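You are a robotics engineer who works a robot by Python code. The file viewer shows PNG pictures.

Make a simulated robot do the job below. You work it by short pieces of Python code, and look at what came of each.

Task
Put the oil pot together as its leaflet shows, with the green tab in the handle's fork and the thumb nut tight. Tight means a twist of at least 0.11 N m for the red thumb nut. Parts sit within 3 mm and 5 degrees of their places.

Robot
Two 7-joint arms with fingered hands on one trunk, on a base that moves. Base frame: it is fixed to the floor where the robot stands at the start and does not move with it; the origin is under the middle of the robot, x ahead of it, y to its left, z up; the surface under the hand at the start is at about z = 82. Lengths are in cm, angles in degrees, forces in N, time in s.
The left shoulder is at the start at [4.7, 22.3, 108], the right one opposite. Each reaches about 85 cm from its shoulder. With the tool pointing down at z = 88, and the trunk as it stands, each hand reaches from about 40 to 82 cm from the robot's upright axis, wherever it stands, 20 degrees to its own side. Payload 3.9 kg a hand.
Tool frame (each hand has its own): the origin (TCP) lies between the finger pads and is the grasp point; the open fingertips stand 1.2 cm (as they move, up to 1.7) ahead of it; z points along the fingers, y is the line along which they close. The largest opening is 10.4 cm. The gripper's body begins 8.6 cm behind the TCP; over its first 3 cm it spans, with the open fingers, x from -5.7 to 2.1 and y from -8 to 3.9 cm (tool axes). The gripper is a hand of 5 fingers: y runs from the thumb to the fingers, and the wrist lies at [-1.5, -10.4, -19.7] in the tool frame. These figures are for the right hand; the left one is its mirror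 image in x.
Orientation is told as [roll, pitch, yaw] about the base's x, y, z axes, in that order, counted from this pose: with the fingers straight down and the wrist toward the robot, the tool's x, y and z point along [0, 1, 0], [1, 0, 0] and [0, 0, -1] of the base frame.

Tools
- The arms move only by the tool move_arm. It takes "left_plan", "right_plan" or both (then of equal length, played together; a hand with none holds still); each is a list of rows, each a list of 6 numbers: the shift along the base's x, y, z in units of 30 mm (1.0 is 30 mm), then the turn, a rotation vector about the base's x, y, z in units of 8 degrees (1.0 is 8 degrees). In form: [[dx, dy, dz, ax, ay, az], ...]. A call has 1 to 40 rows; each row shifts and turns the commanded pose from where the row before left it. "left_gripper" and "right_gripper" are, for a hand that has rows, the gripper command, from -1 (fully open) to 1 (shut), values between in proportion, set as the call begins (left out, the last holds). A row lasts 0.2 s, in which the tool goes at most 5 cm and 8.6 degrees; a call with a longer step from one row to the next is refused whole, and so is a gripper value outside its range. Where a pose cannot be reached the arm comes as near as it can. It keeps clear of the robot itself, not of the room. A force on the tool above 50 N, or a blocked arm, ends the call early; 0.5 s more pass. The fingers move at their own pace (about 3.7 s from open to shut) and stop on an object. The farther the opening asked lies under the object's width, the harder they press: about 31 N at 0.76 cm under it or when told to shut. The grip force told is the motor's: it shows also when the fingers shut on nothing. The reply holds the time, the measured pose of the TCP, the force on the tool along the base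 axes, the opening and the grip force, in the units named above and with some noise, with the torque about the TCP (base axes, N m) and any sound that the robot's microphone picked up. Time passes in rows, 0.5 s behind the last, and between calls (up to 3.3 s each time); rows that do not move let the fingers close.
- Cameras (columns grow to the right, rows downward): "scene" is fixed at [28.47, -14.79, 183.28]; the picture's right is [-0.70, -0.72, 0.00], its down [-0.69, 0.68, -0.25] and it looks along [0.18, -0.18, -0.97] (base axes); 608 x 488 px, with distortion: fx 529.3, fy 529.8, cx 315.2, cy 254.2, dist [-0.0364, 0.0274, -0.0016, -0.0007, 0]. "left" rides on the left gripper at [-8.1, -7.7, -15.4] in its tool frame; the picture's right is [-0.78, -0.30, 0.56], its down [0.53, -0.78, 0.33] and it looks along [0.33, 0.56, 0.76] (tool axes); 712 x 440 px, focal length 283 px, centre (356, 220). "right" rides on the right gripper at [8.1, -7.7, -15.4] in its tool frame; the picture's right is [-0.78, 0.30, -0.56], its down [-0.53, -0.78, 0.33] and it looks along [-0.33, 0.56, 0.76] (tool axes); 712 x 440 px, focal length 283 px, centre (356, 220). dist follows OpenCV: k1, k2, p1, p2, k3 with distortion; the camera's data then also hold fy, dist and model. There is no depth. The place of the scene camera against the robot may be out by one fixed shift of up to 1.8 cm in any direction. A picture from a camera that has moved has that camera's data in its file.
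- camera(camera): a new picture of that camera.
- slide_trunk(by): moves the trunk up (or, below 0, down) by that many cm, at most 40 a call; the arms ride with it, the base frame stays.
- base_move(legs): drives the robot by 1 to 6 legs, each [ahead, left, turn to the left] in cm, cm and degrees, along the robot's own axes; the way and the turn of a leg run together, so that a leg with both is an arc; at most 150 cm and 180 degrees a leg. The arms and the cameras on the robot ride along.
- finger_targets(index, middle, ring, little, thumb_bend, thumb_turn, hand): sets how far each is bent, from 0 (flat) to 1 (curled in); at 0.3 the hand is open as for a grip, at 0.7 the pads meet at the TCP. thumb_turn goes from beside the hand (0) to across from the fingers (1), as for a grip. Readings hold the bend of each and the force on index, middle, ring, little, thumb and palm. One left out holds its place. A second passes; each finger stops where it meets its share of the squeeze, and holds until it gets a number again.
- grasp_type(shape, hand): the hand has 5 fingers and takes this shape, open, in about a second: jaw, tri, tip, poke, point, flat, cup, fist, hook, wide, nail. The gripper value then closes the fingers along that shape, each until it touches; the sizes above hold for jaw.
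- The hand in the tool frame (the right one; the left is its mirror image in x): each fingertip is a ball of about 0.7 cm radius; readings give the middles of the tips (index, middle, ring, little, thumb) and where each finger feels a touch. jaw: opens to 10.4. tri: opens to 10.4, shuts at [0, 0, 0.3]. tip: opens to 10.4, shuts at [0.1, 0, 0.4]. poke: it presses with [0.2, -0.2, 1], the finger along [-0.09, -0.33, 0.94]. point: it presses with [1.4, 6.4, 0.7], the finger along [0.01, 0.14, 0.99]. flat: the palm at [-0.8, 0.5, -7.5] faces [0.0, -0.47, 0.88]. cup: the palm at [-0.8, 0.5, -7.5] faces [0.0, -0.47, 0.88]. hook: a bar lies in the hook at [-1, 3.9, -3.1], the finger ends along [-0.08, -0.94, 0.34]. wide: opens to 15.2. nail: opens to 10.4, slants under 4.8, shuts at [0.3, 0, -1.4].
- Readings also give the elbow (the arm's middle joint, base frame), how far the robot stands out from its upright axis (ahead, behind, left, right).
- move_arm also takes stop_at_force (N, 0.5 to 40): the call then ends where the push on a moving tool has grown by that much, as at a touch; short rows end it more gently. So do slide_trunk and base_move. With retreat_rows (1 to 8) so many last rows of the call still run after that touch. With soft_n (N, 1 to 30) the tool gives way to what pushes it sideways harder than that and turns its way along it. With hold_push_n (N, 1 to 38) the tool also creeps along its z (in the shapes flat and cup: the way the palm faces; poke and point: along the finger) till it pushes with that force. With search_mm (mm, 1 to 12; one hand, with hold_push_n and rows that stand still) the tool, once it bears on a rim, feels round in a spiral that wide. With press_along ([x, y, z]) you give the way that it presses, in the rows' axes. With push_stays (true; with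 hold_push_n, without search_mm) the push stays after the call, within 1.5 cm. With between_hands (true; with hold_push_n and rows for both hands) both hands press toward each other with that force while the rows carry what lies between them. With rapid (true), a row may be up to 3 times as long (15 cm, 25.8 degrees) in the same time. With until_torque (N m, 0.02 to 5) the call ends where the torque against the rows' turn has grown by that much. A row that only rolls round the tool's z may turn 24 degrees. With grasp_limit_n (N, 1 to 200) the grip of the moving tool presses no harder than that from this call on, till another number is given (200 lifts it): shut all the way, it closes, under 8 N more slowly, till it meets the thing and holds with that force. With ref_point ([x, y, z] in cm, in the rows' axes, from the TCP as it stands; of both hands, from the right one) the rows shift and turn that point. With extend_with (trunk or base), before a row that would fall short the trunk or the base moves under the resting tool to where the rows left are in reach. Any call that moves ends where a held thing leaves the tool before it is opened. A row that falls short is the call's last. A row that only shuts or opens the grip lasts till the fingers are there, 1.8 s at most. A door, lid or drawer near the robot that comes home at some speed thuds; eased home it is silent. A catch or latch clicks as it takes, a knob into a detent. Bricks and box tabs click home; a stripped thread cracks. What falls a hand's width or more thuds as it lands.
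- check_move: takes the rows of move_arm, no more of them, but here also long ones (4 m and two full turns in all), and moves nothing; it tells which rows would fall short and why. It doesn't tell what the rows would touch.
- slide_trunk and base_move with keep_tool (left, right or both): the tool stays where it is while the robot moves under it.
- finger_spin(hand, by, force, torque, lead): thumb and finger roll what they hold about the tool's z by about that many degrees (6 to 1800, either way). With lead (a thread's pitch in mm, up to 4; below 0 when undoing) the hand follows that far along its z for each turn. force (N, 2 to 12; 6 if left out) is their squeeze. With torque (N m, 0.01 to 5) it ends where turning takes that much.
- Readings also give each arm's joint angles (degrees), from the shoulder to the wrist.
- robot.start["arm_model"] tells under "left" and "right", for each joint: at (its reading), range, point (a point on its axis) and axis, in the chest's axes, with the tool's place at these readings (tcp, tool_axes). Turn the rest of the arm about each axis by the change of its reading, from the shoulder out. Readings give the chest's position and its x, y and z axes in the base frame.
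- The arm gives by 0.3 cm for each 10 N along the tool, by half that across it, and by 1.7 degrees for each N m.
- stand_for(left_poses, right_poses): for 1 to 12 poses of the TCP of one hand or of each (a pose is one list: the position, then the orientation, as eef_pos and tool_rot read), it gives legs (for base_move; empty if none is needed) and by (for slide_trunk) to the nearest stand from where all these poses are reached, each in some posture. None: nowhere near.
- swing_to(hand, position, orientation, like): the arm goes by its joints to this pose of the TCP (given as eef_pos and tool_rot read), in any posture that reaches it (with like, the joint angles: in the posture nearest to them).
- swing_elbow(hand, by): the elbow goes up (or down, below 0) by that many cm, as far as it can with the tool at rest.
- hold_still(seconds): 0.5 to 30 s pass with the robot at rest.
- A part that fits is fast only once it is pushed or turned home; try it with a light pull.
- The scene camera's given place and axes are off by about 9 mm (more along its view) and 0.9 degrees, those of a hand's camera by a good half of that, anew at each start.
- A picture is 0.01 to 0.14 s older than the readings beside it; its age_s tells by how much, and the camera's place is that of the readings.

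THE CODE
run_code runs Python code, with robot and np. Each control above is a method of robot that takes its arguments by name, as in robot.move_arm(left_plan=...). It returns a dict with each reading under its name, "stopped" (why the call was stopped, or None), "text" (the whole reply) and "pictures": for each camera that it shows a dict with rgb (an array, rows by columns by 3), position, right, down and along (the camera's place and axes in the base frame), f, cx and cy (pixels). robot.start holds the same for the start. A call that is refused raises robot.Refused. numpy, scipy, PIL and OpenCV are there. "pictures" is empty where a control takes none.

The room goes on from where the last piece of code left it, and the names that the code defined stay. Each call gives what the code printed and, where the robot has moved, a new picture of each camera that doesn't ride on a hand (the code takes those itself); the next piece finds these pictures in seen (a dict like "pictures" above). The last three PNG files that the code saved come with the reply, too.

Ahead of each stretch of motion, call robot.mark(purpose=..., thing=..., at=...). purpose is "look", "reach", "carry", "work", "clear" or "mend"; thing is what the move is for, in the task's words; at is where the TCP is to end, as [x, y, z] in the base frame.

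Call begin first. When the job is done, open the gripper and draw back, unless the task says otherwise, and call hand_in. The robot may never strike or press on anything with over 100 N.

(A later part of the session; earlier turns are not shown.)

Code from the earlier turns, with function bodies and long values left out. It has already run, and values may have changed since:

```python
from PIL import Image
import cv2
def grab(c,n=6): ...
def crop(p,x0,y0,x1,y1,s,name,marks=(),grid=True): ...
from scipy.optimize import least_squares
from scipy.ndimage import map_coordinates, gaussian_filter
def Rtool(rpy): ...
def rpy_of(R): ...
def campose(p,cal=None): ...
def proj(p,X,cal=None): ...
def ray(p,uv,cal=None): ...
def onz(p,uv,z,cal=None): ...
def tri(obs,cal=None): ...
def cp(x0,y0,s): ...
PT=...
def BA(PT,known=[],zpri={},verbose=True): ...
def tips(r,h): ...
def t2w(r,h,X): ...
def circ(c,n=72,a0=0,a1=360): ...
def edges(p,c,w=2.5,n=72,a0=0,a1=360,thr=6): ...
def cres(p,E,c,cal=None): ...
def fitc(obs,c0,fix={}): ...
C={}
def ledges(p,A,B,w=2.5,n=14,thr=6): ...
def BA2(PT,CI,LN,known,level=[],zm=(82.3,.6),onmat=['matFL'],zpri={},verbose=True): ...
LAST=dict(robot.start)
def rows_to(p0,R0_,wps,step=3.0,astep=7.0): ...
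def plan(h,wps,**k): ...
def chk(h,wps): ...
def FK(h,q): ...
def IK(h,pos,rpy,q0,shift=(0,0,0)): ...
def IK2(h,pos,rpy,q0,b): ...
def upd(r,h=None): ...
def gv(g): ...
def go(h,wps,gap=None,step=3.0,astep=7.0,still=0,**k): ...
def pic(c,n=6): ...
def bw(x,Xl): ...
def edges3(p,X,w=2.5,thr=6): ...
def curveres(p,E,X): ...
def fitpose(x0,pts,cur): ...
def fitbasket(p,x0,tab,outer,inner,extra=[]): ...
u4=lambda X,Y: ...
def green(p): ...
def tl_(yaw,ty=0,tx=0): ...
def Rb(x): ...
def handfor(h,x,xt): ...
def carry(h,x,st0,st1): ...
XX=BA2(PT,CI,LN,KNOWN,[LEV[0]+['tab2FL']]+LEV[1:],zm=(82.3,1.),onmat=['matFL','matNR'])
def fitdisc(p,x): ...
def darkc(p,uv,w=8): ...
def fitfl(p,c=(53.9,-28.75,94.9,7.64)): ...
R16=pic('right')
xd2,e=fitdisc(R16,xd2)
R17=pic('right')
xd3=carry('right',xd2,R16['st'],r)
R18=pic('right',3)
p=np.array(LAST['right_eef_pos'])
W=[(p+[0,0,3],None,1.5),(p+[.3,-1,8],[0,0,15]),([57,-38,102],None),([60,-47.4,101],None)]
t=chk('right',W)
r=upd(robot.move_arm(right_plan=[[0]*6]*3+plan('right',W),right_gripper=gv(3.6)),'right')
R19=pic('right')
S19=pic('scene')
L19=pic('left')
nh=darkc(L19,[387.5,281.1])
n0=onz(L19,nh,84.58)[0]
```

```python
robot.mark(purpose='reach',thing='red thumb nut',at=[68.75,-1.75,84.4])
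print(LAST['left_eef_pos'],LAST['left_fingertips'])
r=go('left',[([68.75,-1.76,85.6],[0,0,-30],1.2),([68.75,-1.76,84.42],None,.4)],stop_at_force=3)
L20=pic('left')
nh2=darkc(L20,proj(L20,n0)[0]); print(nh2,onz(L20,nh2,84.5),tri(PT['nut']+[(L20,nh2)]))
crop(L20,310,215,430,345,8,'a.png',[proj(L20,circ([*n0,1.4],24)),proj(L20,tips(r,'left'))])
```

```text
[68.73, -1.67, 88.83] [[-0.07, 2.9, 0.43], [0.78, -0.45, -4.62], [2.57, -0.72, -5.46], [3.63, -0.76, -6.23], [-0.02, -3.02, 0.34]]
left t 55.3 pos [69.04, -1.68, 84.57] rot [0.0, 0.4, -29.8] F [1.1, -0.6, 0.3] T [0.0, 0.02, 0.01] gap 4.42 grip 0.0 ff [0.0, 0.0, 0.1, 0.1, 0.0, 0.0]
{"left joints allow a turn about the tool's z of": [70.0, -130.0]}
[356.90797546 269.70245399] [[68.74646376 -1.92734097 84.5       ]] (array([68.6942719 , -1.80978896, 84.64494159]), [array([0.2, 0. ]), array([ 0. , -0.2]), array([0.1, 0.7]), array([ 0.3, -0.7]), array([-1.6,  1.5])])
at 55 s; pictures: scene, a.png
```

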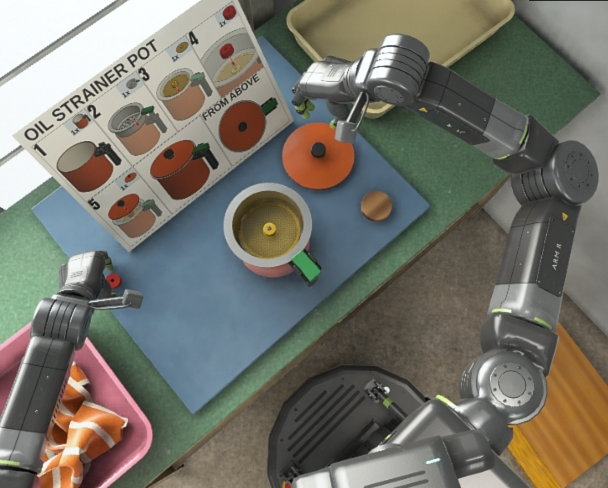

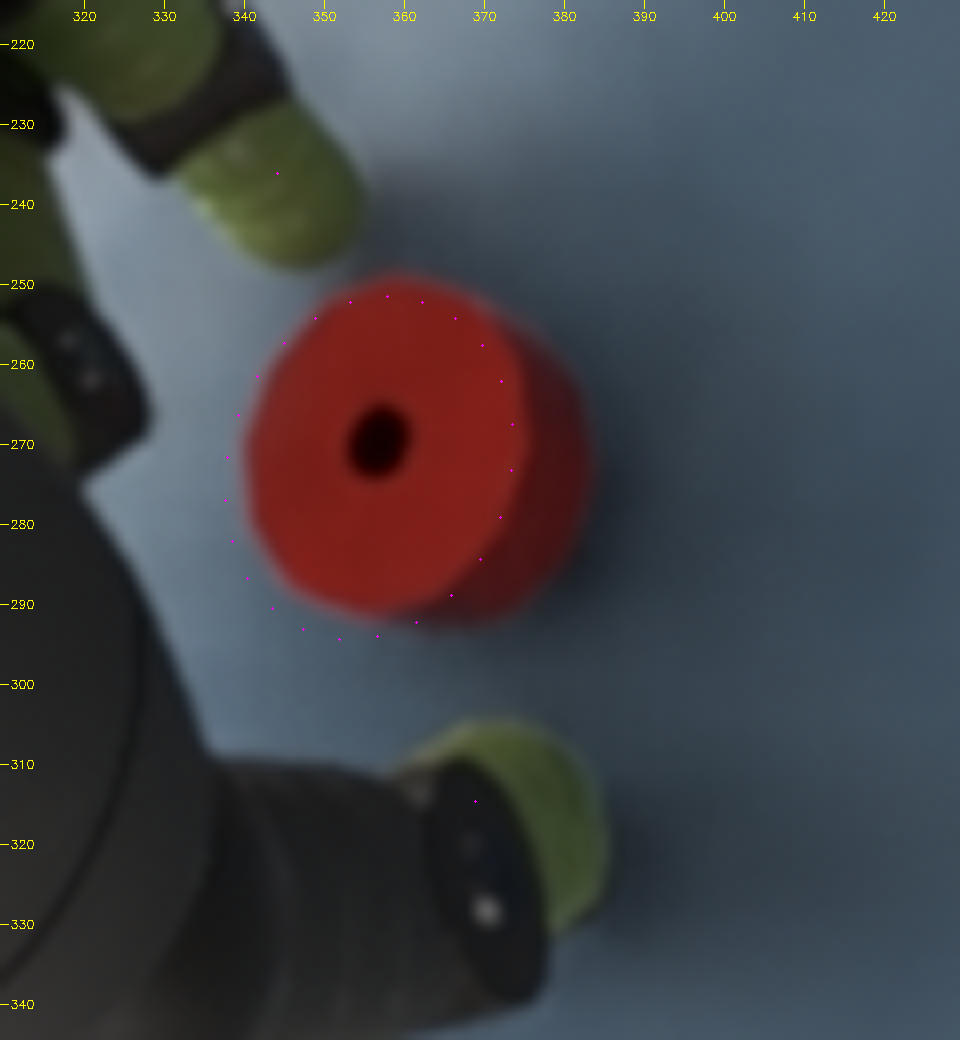

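```python
r=upd(robot.move_arm(left_plan=[[-.06/3,-.2/3,-.2/3,0,0,0]]+[[0]*6]*5,left_gripper=1,grasp_limit_n=10),'left')
print(r['left_fingertips'])
L21=pic('left',4)
robot.mark(purpose='carry',thing='red thumb nut',at=[53.9,-28.8,94.6])
if r['left_gripper_force']>4 and r['left_finger_gap']>2:
    p=np.array(r['left_eef_pos'])
    r=go('left',[(p+[0,0,.8],None,.8),(p+[-1,0,5],None,2.2)])
    print(r['left_fingertips'])
L22=pic('left')
Image.fromarray(np.hstack([cv2.resize(p['rgb'][215:345,310:420],None,fx=8,fy=8,interpolation=cv2.INTER_CUBIC) for p in (L21,L22)])).save('a.png')
```

```text
left t 57.0 pos [68.87, -1.8, 84.46] rot [-0.2, 0.1, -29.7] F [-0.4, -0.9, 2.5] T [-0.05, -0.07, 0.04] gap 1.94 grip 9.7 ff [13.0, 0.1, 0.1, 0.0, 10.6, 0.0]
{'left_mean force': [0.75, -0.38, 2.4], 'left_touch': [[-0.01, 1.39, 0.55], None, None, None, [-0.13, -1.29, 0.24]], 'right_mean force': [0.09, 0.16, -0.03], "left joints allow a turn about the tool's z of": [70.0, -130.0]}
[[-0.01, 1.69, 0.5], [0.78, -0.29, -5.19], [2.48, -0.72, -6.01], [3.6, -0.68, -6.59], [-0.03, -1.83, 0.33]]
at 57 s; pictures: scene, a.png
```

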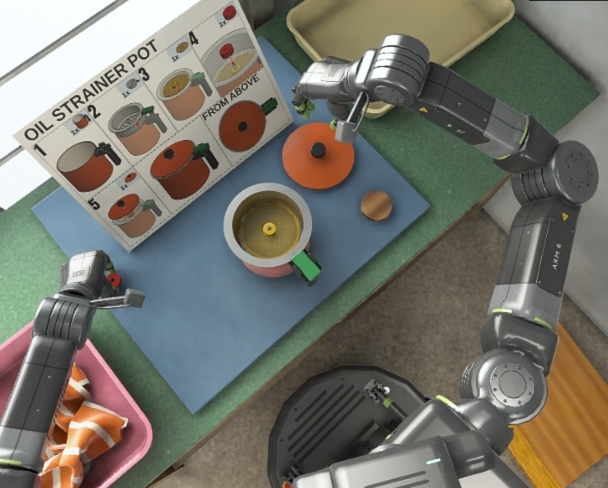

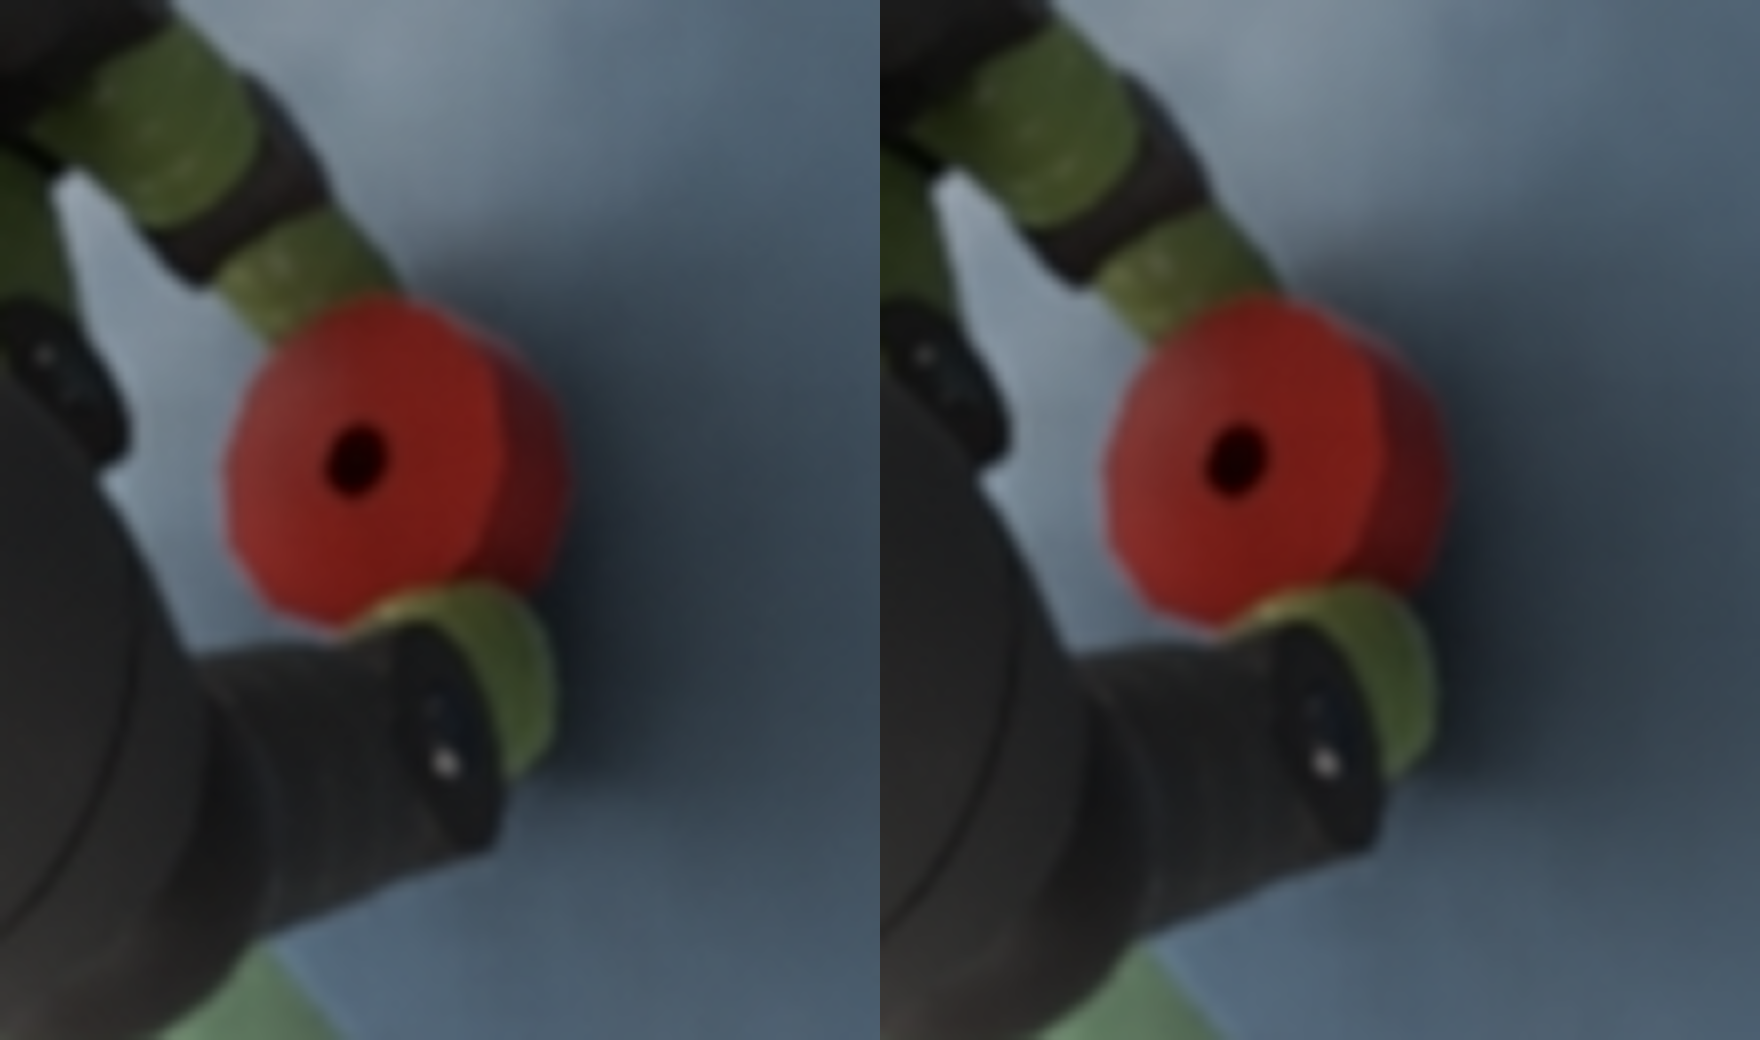

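```python
p=np.array(LAST['left_eef_pos'])
W=[(p+[0,0,.8],None,.8),([68,-2.2,88],None,1.6),([65,-6,95],[0,0,-34]),([58.5,-19,99.5],[0,0,-41]),([53.9,-28.8,97.7],[0,0,-45],2.4)]
t=chk('left',W); assert t.startswith('every'),t
r=go('left',W); print(r['left_fingertips'],r['left_joint angles'])
L23=pic('left');R23=pic('right');S23=pic('scene')
crop(L23,310,215,430,345,8,'a.png',[proj(L23,XX['post2'])])
crop(R23,0,40,190,260,5,'b.png',[proj(R23,XX['post2'])])
crop(S23,230,180,310,260,10,'c.png',[proj(S23,XX['post2'])])
print(fitfl(L23))
```

```text
left t 61.0 pos [53.87, -28.95, 97.53] rot [0.2, -0.1, -45.3] F [0.5, -0.3, -1.5] T [0.0, 0.01, 0.01] gap 1.92 grip 10.0 ff [9.9, 0.0, 0.0, 0.0, 10.0, 0.0]
{'left_touch': [[0.03, 1.32, 0.42], None, None, None, [-0.09, -1.34, 0.31]], "left joints allow a turn about the tool's z of": [90.0, -50.0]}
[[-0.01, 1.69, 0.5], [0.83, -0.2, -5.83], [2.53, -0.44, -6.61], [3.73, -0.6, -6.96], [-0.03, -1.83, 0.33]] [124.6, 0.6, -104.7, 86.3, 92.1, -49.9, 45.8]
(array([ 53.9162338 , -28.78139466,  94.89419756,   7.64      ]), np.float64(0.10080166860014415))
at 61 s; pictures: scene, a.png, b.png, c.png
```

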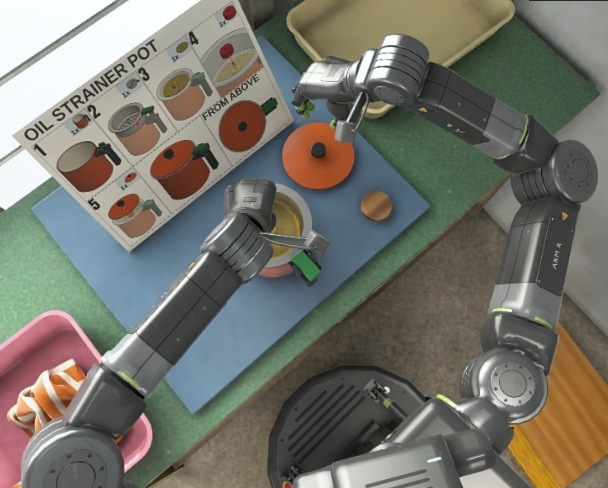

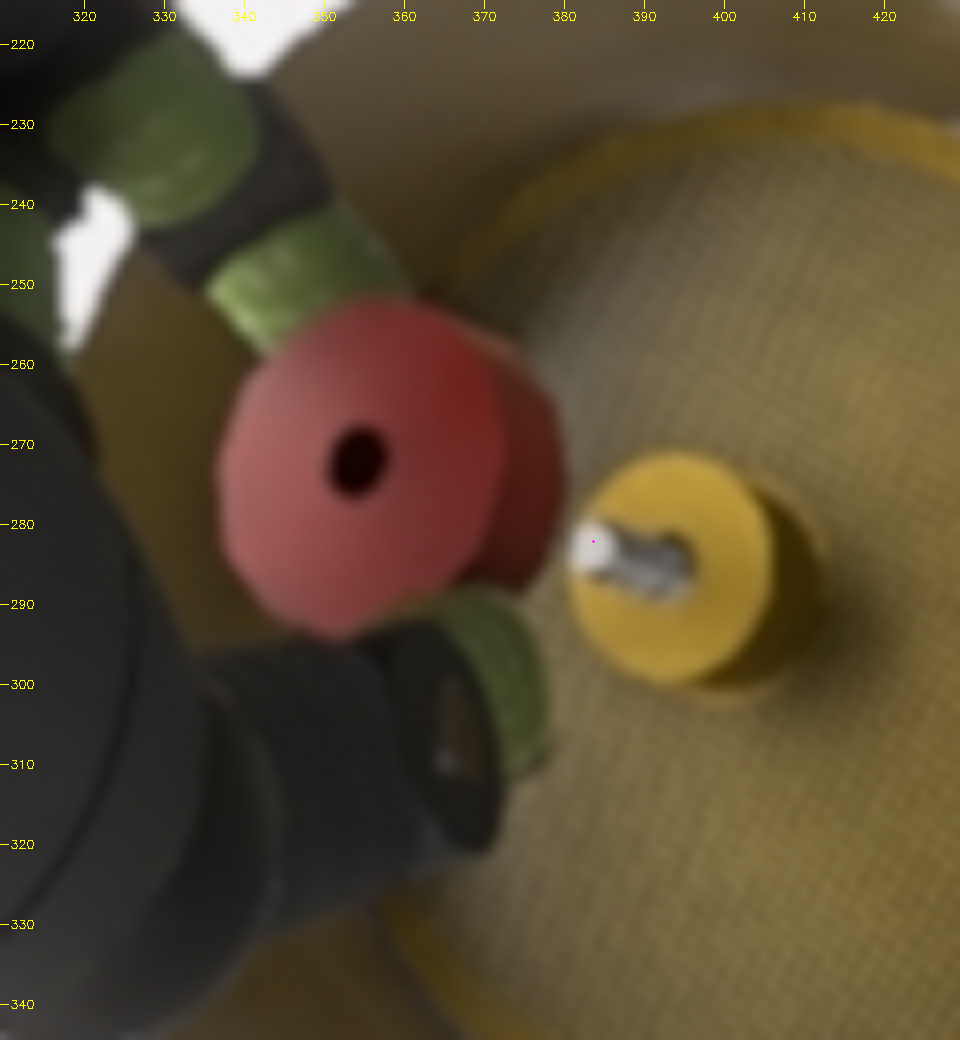

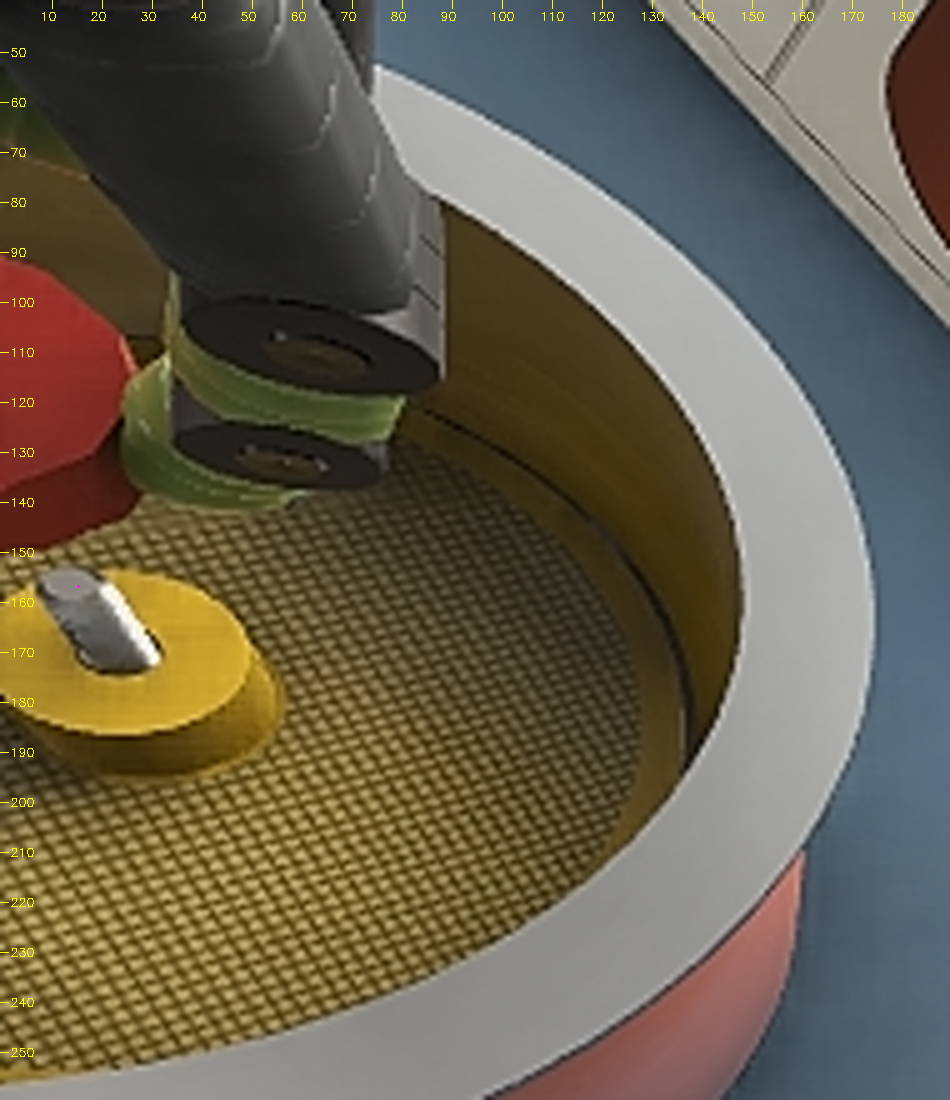

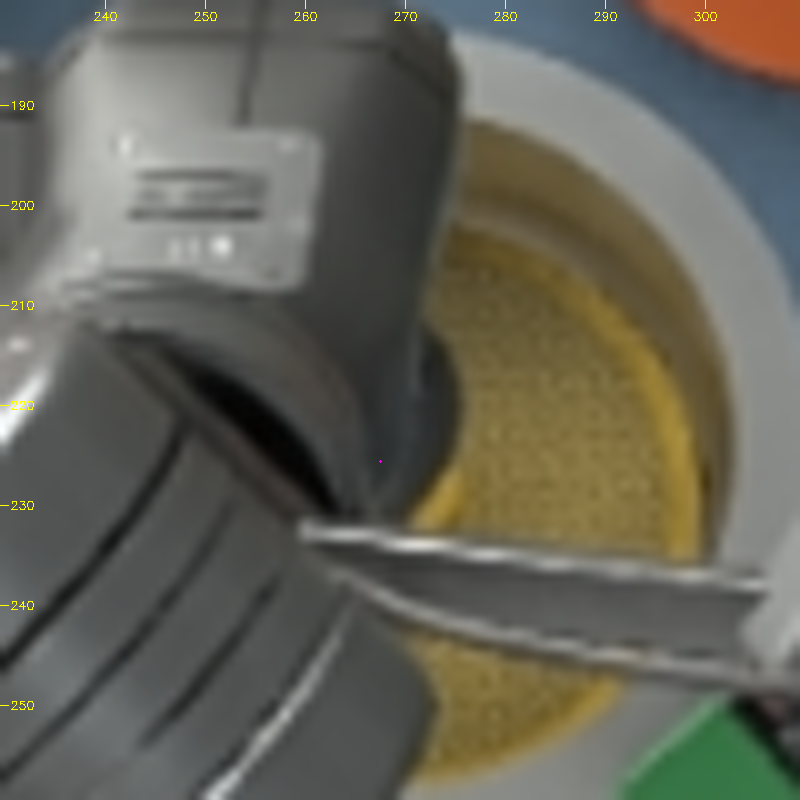

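```python
l23=cp(310,215,8)
def nutv(R,z): 
    a=np.radians(np.arange(12)*30.); return np.c_[R*np.cos(a),R*np.sin(a),np.full(12,z)]
def nutpoly(R,z,n=20):
    v=nutv(R,z); return np.concatenate([v[i]+(v[(i+1)%12]-v[i])*np.linspace(0,1,n,endpoint=False)[:,None] for i in range(12)])
def snap(p,pts,c,w=1.5):
    im=p['rgb'].astype(float); im=im[...,0]-im[...,1]; out=[]; s=np.arange(-w-.5,w+.501,.1)
    for u in pts:
        nn=(u-c)/np.linalg.norm(u-c); q=u+s[:,None]*nn; pr=map_coordinates(im,[q[:,1],q[:,0]],order=3); g=gaussian_filter(abs(pr[10:]-pr[:-10]),3); out.append(u+s[g.argmax()+5]*nn)
    return np.array(out)
def fitnut(p,x0,top,bot,RH=None,level=False):
    def un(v):
        x=v[:6].copy()
        if level: x[3:5]=0; x[2]=x0[2]
        return x,(v[6:] if RH is None else RH)
    def f(v):
        x,(R,H)=un(v); return np.r_[curveres(p,top,bw(x,nutpoly(R,0))),curveres(p,bot,bw(x,nutpoly(R,-H))),(v[2]-x0[2])*2,(v[3:5])*.01]
    best=min((least_squares(f,np.r_[x0[:5],a,1.4,1.25],loss='soft_l1',f_scale=.3) for a in (0,10,20)),key=lambda s:s.cost)
    return (*un(best.x),best.cost)
top20=snap(L20,[l23(*u) for u in [(400,272),(450,285),(490,312),(520,380),(529,440),(515,500),(490,560),(440,600),(380,620),(320,607),(275,575),(252,520),(244,460),(255,400),(285,340),(340,290)]],nh2)
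bot20=snap(L20,[l23(*u) for u in [(580,400),(595,460),(585,520),(560,575),(515,617),(460,632)]],nh2)
xn0,RH,c_=fitnut(L20,np.array([68.72,-1.9,84.55,0,0,0]),top20,bot20,level=True); print(xn0,RH,c_,proj(L20,xn0[:3]),nh2)
nh3=darkc(L23,l23(357,461))
top23=snap(L23,[l23(*u) for u in [(375,296),(430,305),(480,360),(500,430),(495,510),(460,570),(340,640),(300,628),(250,590),(222,520),(225,435),(250,370),(310,317)]],nh3,1)
bot23=snap(L23,[l23(*u) for u in [(530,375),(556,420),(566,480),(555,530),(530,580)]],nh3,1)
xi=carry('left',np.array([68.85,-1.85,84.55,0,0,0]),L21['st'],L23['st']); print(xi)
xn,_,c_=fitnut(L23,xi,top23,bot23,RH); print(xn,c_,proj(L23,xn[:3]),nh3)
print('bottom',bw(xn,[0,0,-RH[1]]),'post',onz(L23,l23(592,547),93.54))
crop(L23,310,215,430,345,8,'a.png',[proj(L23,bw(xn,nutv(RH[0],0))),proj(L23,bw(xn,nutv(RH[0],-RH[1])))])
crop(R23,0,70,90,200,8,'b.png',[proj(R23,bw(xn,nutpoly(RH[0],0,3))),proj(R23,bw(xn,nutpoly(RH[0],-RH[1],3)))])
```

```text
[68.69147192 -1.93430167 84.55        0.          0.          4.2032286 ] [1.40930161 1.05216711] 0.5394789055953797 [[357.09803989 269.90083337]] [356.90797546 269.70245399]
[ 53.83662446 -28.99299796  97.6196507    0.13919729  -0.42499399
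 -15.60080607]
[ 53.86466251 -28.76683344  97.73942343  -0.23767387  -1.27381706
  22.47768662] 0.477234779670415 [[353.77318059 272.54201694]] [354.40438507 272.32379846]
bottom [[ 53.88805261 -28.77119766  96.6875254 ]] post [[ 53.93890668 -28.78041603  93.54      ]]
at 61 s; pictures: a.png, b.png
```

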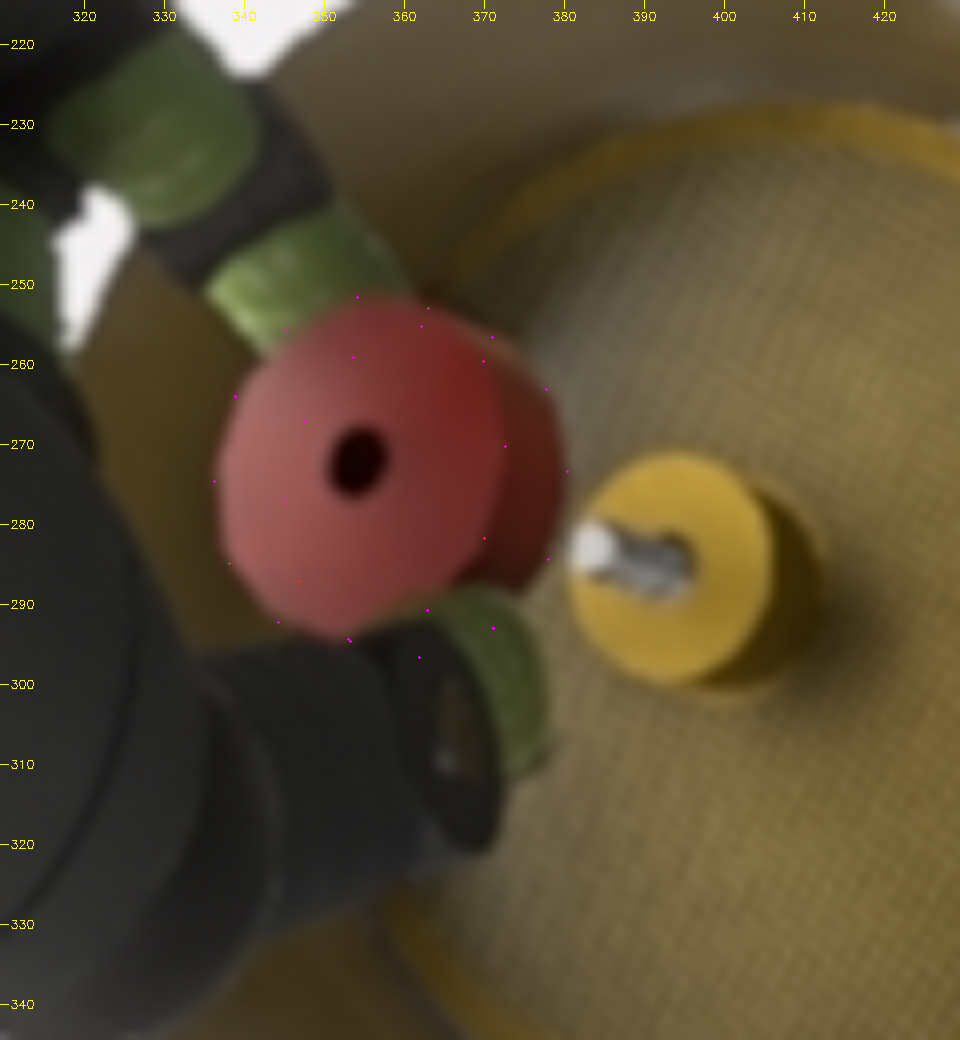

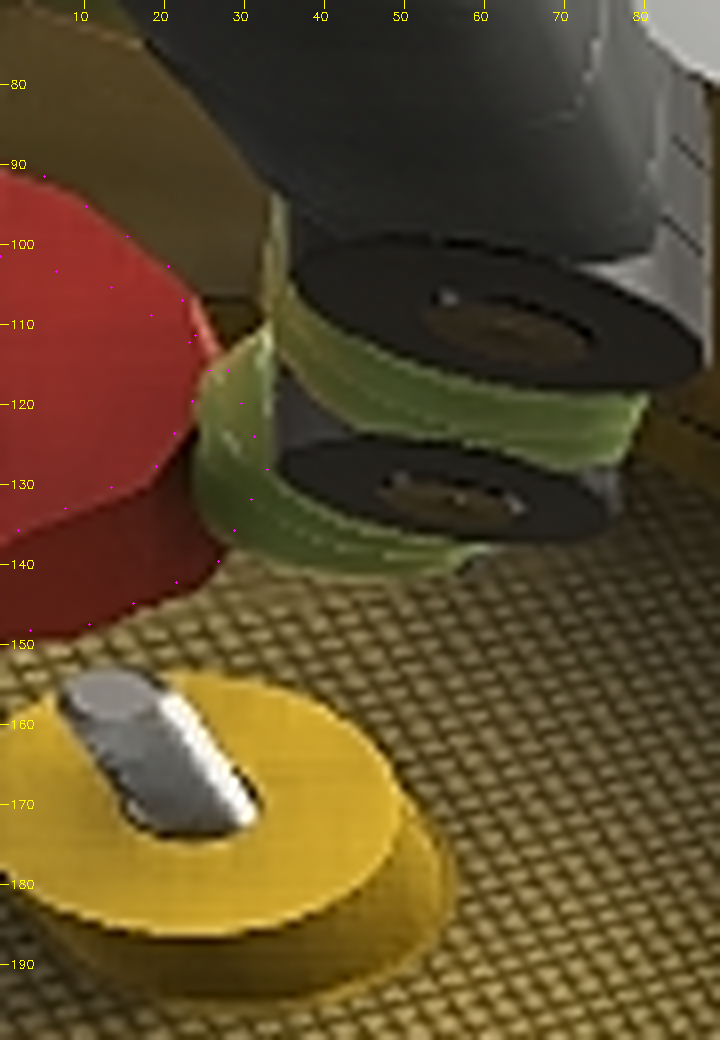

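```python
fl23=fitfl(L23)[0]; dpost=onz(L23,l23(592,547),93.54)[0]-fl23[:3]; print(dpost)
def nutrel(p):
    fl,e=fitfl(p); x=carry('left',xn,L23['st'],p['st'])
    h=darkc(p,proj(p,x[:3])[0]); top=onz(p,h-[.3,-.1],x[2])[0]
    print('flange',fl.round(2),'hole px',h.round(1),'nut top - post tip',(top-fl[:3]-dpost).round(2)); return top-fl[:3]-dpost
nutrel(L23)
p=np.array(LAST['left_eef_pos'])
r=go('left',[(p+[.05,0,-2.65],None,.9)],stop_at_force=3)
L24=pic('left'); d=nutrel(L24)
```

```text
[ 2.26728777e-02  9.78627741e-04 -1.35419756e+00]
flange [ 53.92 -28.78  94.89   7.64] hole px [354.4 272.3] nut top - post tip [-0.1 -0.   4.2]
left t 62.4 pos [53.99, -28.9, 94.94] rot [0.2, 0.0, -45.3] F [0.0, 0.0, -0.2] T [0.0, 0.02, -0.01] gap 1.92 grip 9.8 ff [10.0, 0.1, 0.0, 0.0, 10.0, 0.1]
{'left_touch': [[-0.05, 1.32, 0.37], None, None, None, [-0.05, -1.26, 0.29]], "left joints allow a turn about the tool's z of": [90.0, -50.0]}
flange [ 53.89 -28.74  94.97   7.64] hole px [354.4 272.3] nut top - post tip [-0.05 -0.13  1.53]
at 62 s; pictures: scene
```

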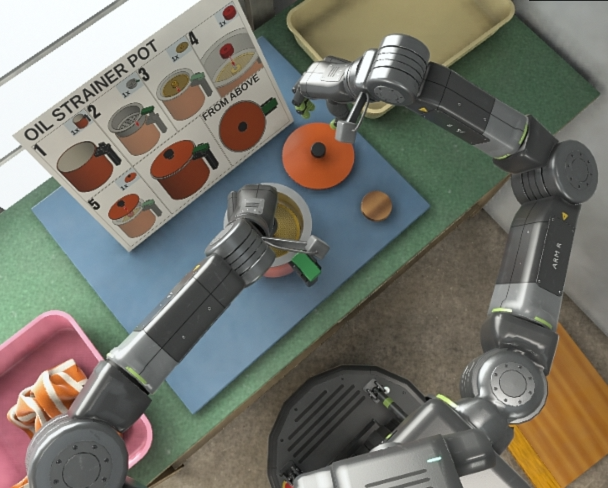

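```python
p=np.array(LAST['left_eef_pos'])
r=go('left',[(p+[.03,.1,-.2],None,.3),(p+[.03,.1,-1.0],None,.13)],stop_at_force=2.5,still=2)
L25=pic('left'); R25=pic('right'); d=nutrel(L25)
crop(L25,310,215,430,345,7,'a.png'); crop(R25,0,80,110,210,7,'b.png')
```

```text
left t 64.6 pos [54.07, -28.86, 93.95] rot [0.2, 0.0, -45.3] F [0.1, 0.0, -0.2] T [0.02, 0.0, 0.02] gap 1.92 grip 10.1 ff [9.5, 0.0, 0.1, 0.0, 9.8, 0.0]
{'left_mean force': [-0.15, -0.35, -0.22], 'left_touch': [[0.01, 1.3, 0.36], None, None, None, [-0.14, -1.29, 0.32]], 'right_mean force': [0.06, -0.04, -0.22], "left joints allow a turn about the tool's z of": [90.0, -50.0]}
flange [ 53.9  -28.82  94.93   7.64] hole px [354.2 271.9] nut top - post tip [-0.01 -0.03  0.59]
at 65 s; pictures: scene, a.png, b.png
```

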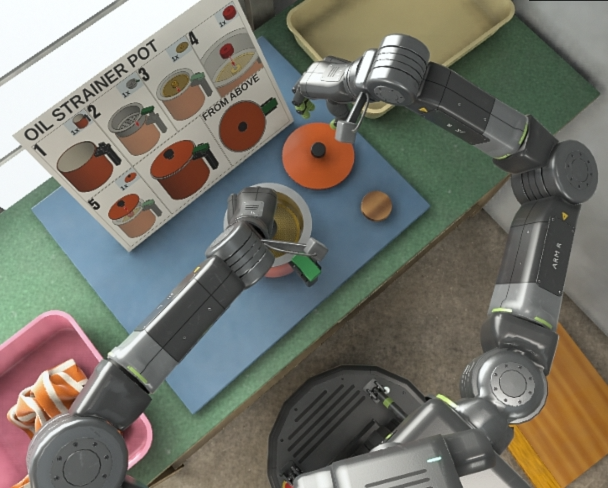

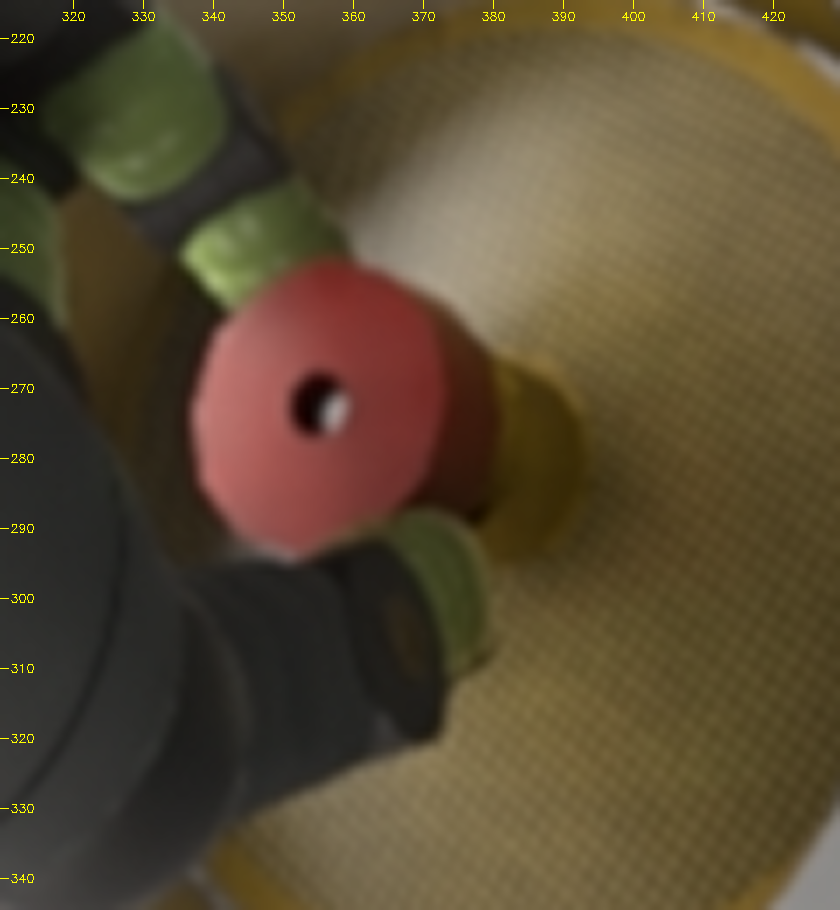

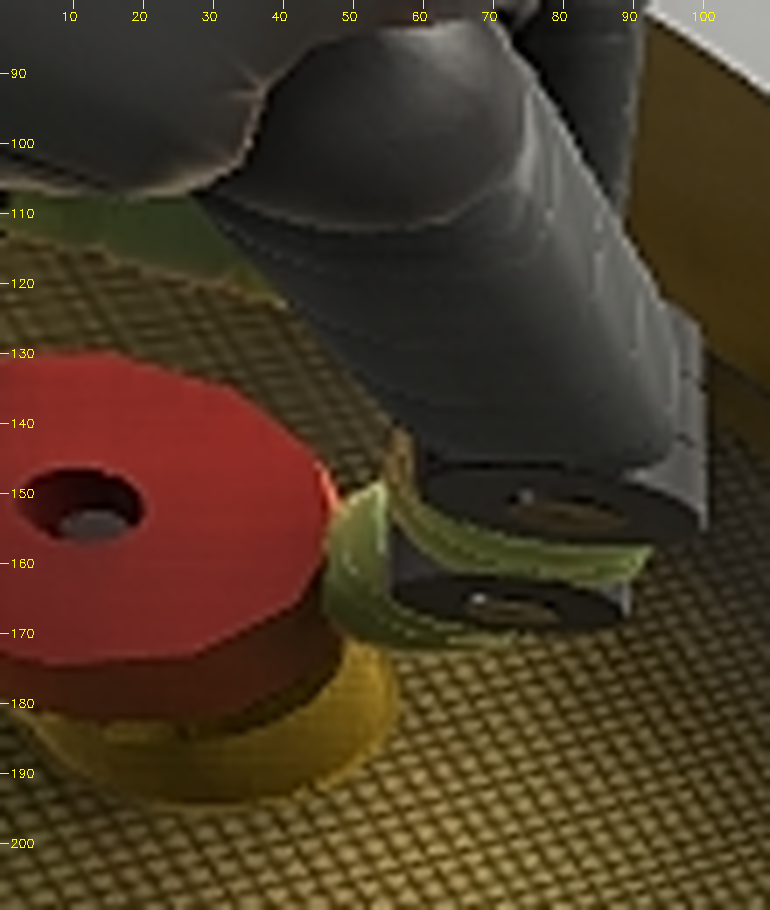

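```python
p=np.array(LAST['left_eef_pos'])
r=go('left',[(p+[0,.02,-.9],None,.1)],stop_at_force=2.5,still=2)
L26=pic('left'); R26=pic('right'); print(fitfl(L26))
crop(L26,310,215,430,345,7,'a.png'); crop(R26,0,80,110,210,7,'b.png')
```

```text
left t 66.0 pos [53.89, -28.81, 93.74] rot [0.2, 0.0, -45.3] F [-0.6, 0.4, 1.2] T [0.01, -0.02, -0.02] gap 1.92 grip 9.6 ff [9.7, 0.0, 0.0, 0.0, 10.6, 0.1]
STOPPED stopped in row 5 (left hand): the force on the tool changed by as much as was asked; the commanded pose now lies on the row's line, as far along as the tool got
{'left_touch': [[0.08, 1.34, 0.42], None, None, None, [-0.05, -1.29, 0.22]], "left joints allow a turn about the tool's z of": [90.0, -50.0], 'stopped in row 5 (left hand)': "the force on the tool changed by as much as was asked; the commanded pose now lies on the row's line, as far along as the tool got"}
(array([ 53.95965873, -28.88440969,  94.88260807,   7.64      ]), np.float64(0.09755998563175361))
at 66 s; pictures: scene, a.png, b.png
```

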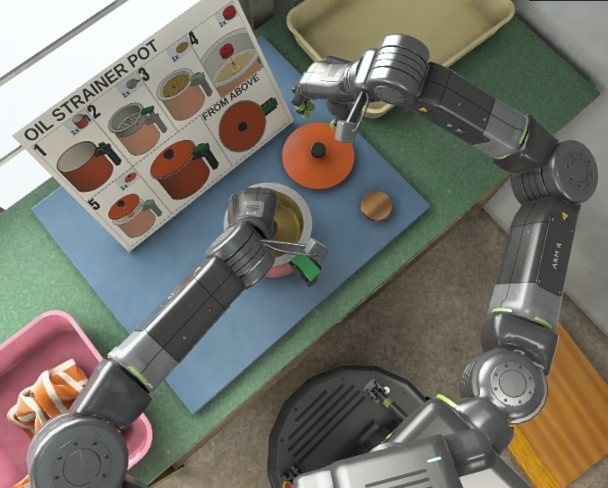

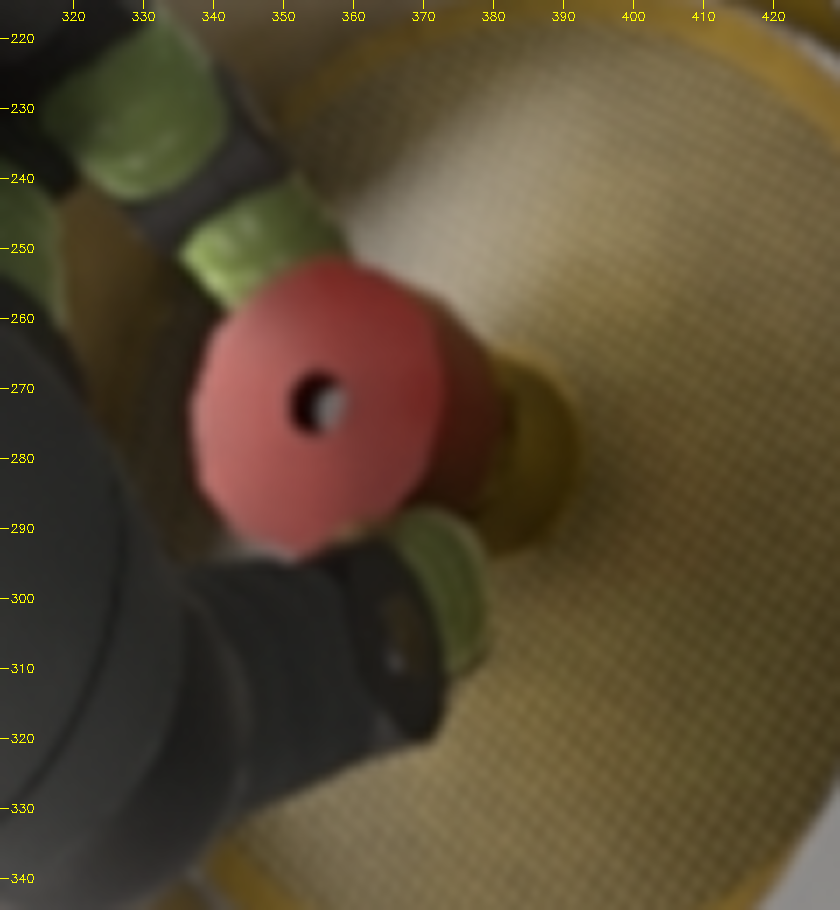

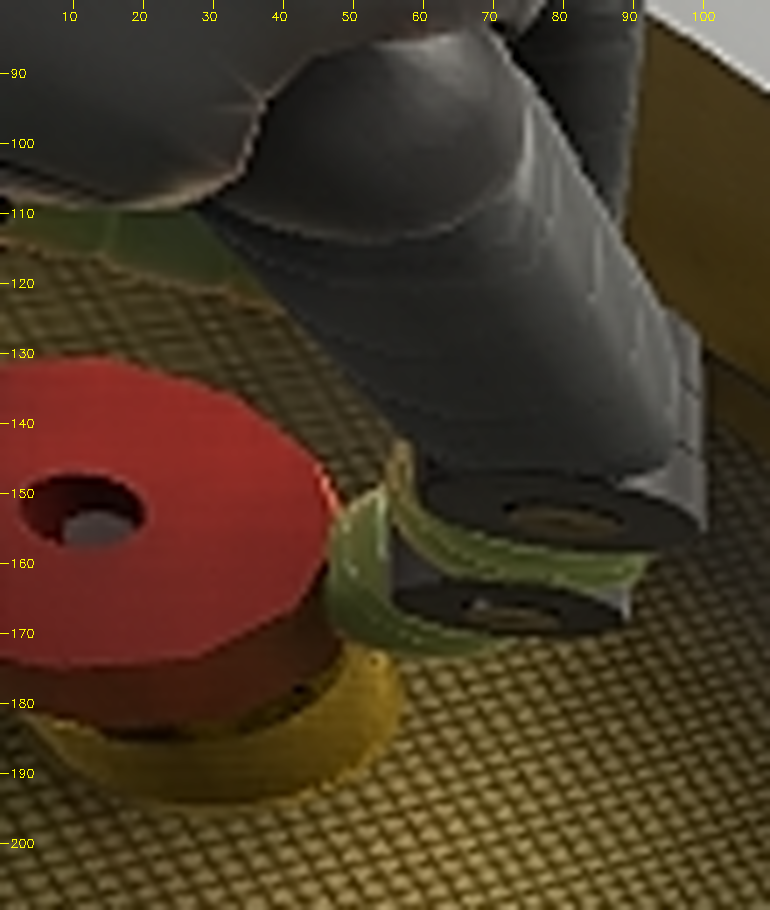

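```python
robot.mark(purpose='work',thing='red thumb nut',at=[53.95,-28.83,93.2])
r=upd(robot.finger_spin(hand='left',by=360,lead=1.5,torque=0.09),'left')
L27=pic('left'); R27=pic('right'); S27=pic('scene')
def duo(ps,box,s,name):
    x0,y0,x1,y1=box
    Image.fromarray(np.hstack([cv2.resize(p['rgb'][y0:y1,x0:x1],None,fx=s,fy=s,interpolation=cv2.INTER_CUBIC) for p in ps])).save(name)
duo([L26,L27],(310,215,420,345),7,'a.png'); duo([R26,R27],(0,100,100,210),8,'b.png')
```

```text
left t 88.5 pos [53.99, -28.9, 93.68] rot [0.2, 0.0, -45.3] F [-0.5, 0.6, 0.1] T [0.02, 0.04, -0.03] gap 2.89 grip 0.0 ff [0.1, 0.0, 0.0, 0.1, 0.0, 0.0]
{'fingers rolled': 361.0, 'strokes': 11}
at 88 s; pictures: scene, a.png, b.png
```

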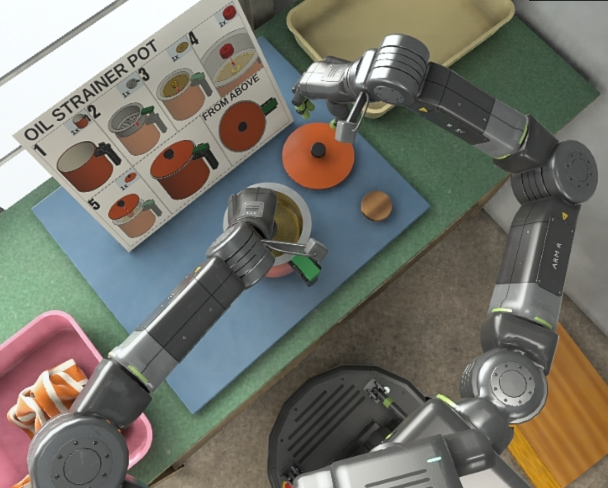

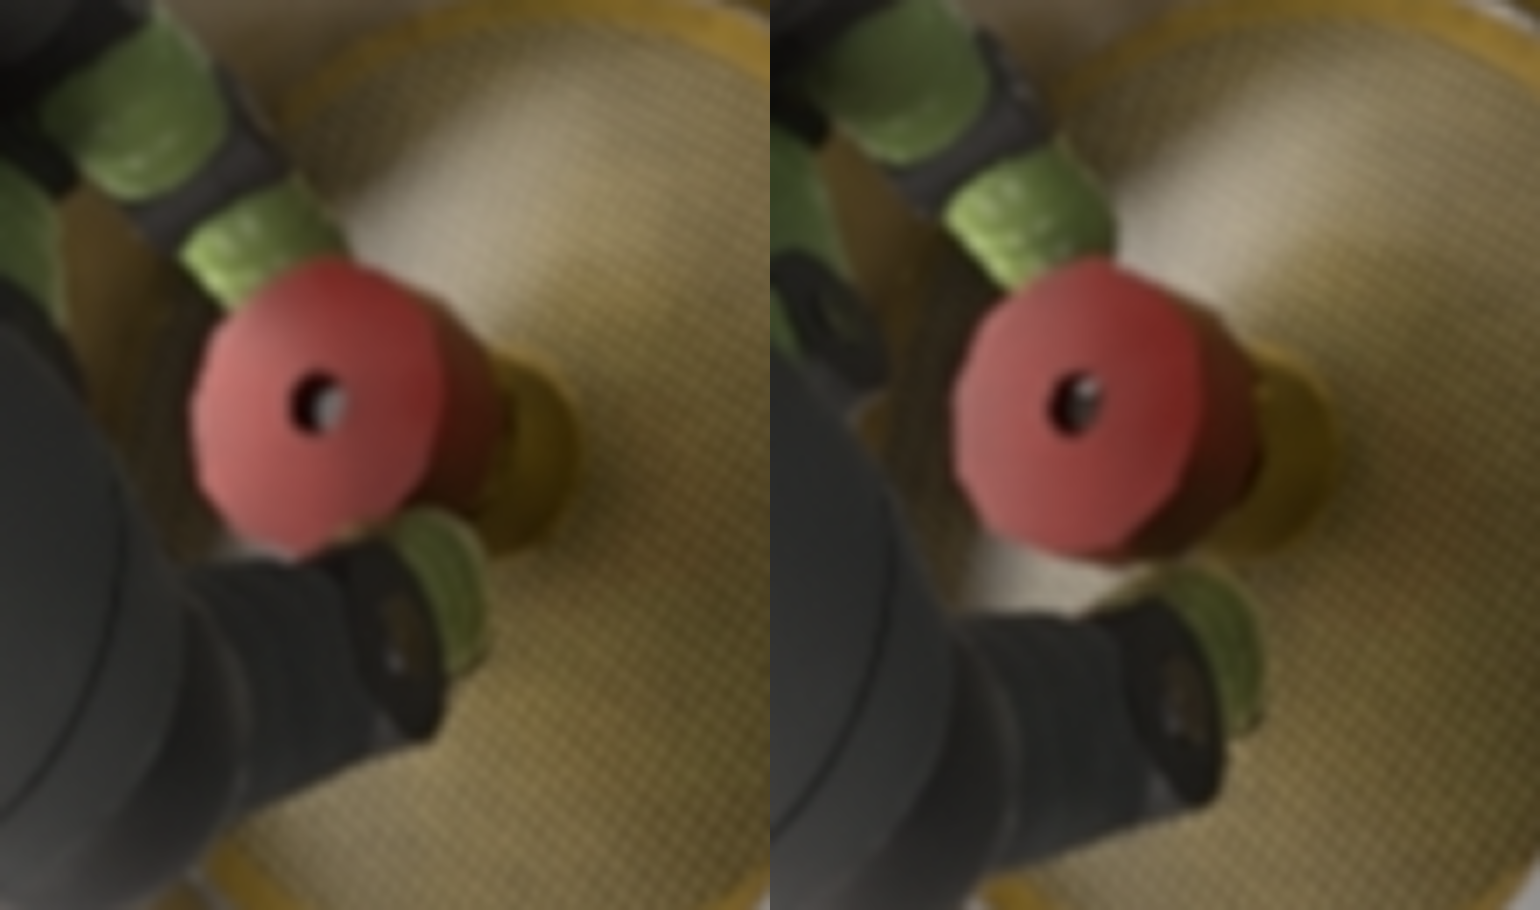

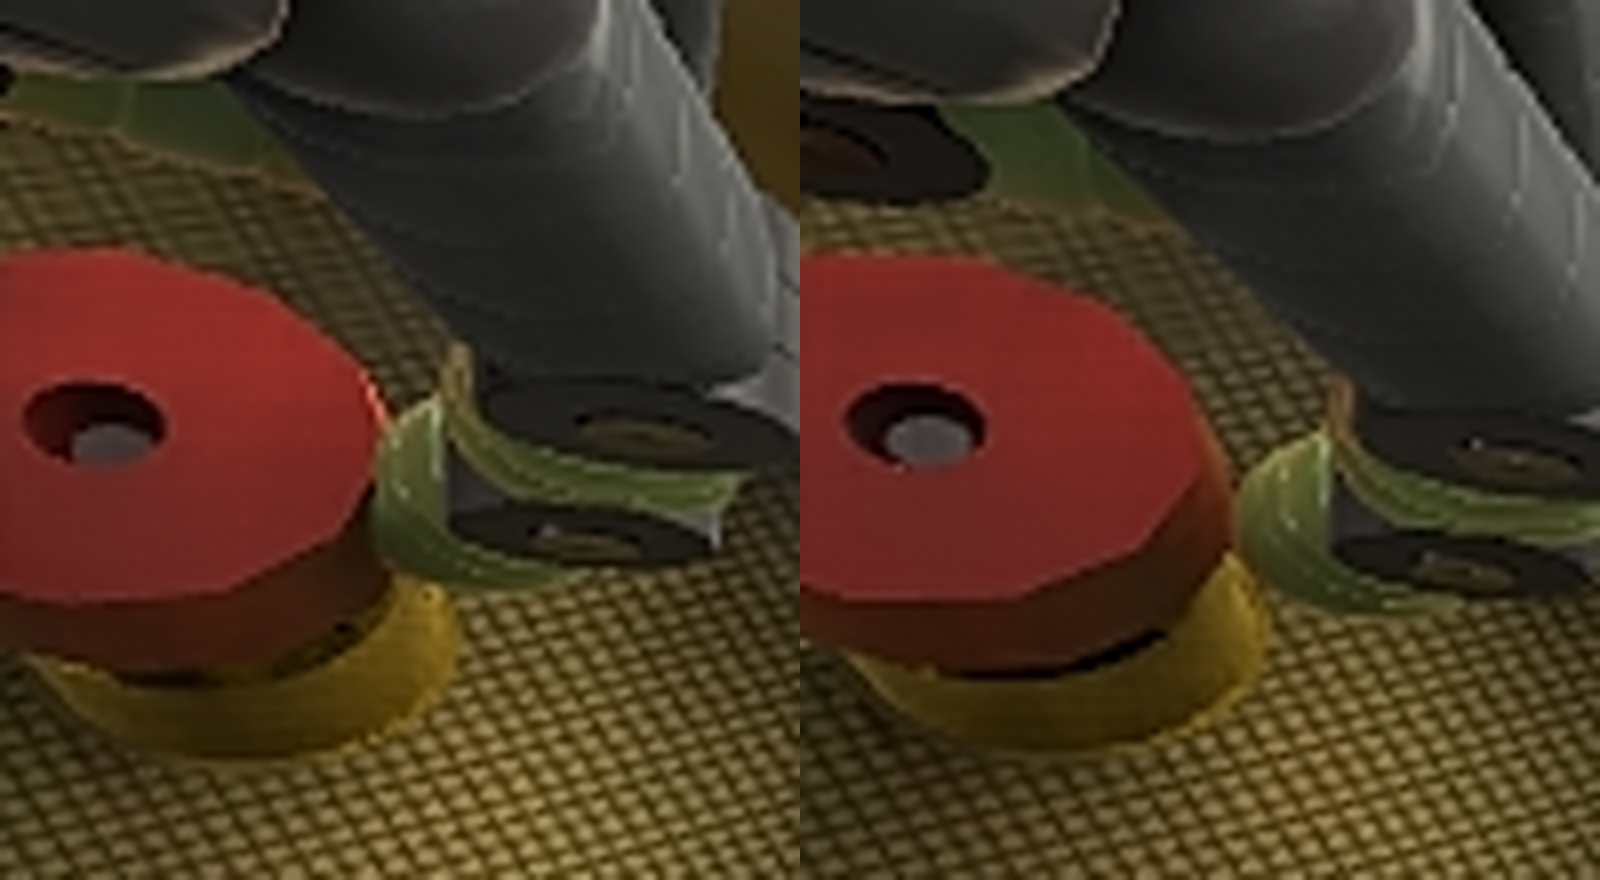

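```python
r=upd(robot.finger_spin(hand='left',by=900,lead=1.4,torque=0.09),'left')
L28=pic('left'); R28=pic('right'); S28=pic('scene')
duo([L27,L28],(310,215,420,345),7,'a.png'); duo([R27,R28],(0,100,100,210),8,'b.png'); duo([S19,S28],(215,175,335,295),6,'c.png')
```

```text
left t 134.4 pos [54.16, -29.01, 93.39] rot [0.2, 0.0, -45.3] F [-0.4, 0.7, 0.5] T [0.01, 0.0, 0.04] gap 3.38 grip 0.1 ff [0.0, 0.0, 0.1, 0.0, 0.0, 0.1]
{'left_mean force': [-0.15, 0.29, -0.08], 'right_mean force': [-0.07, -0.09, 0.04], 'fingers rolled': 905.0, 'strokes': 22}
at 134 s; pictures: scene, a.png, b.png, c.png
```

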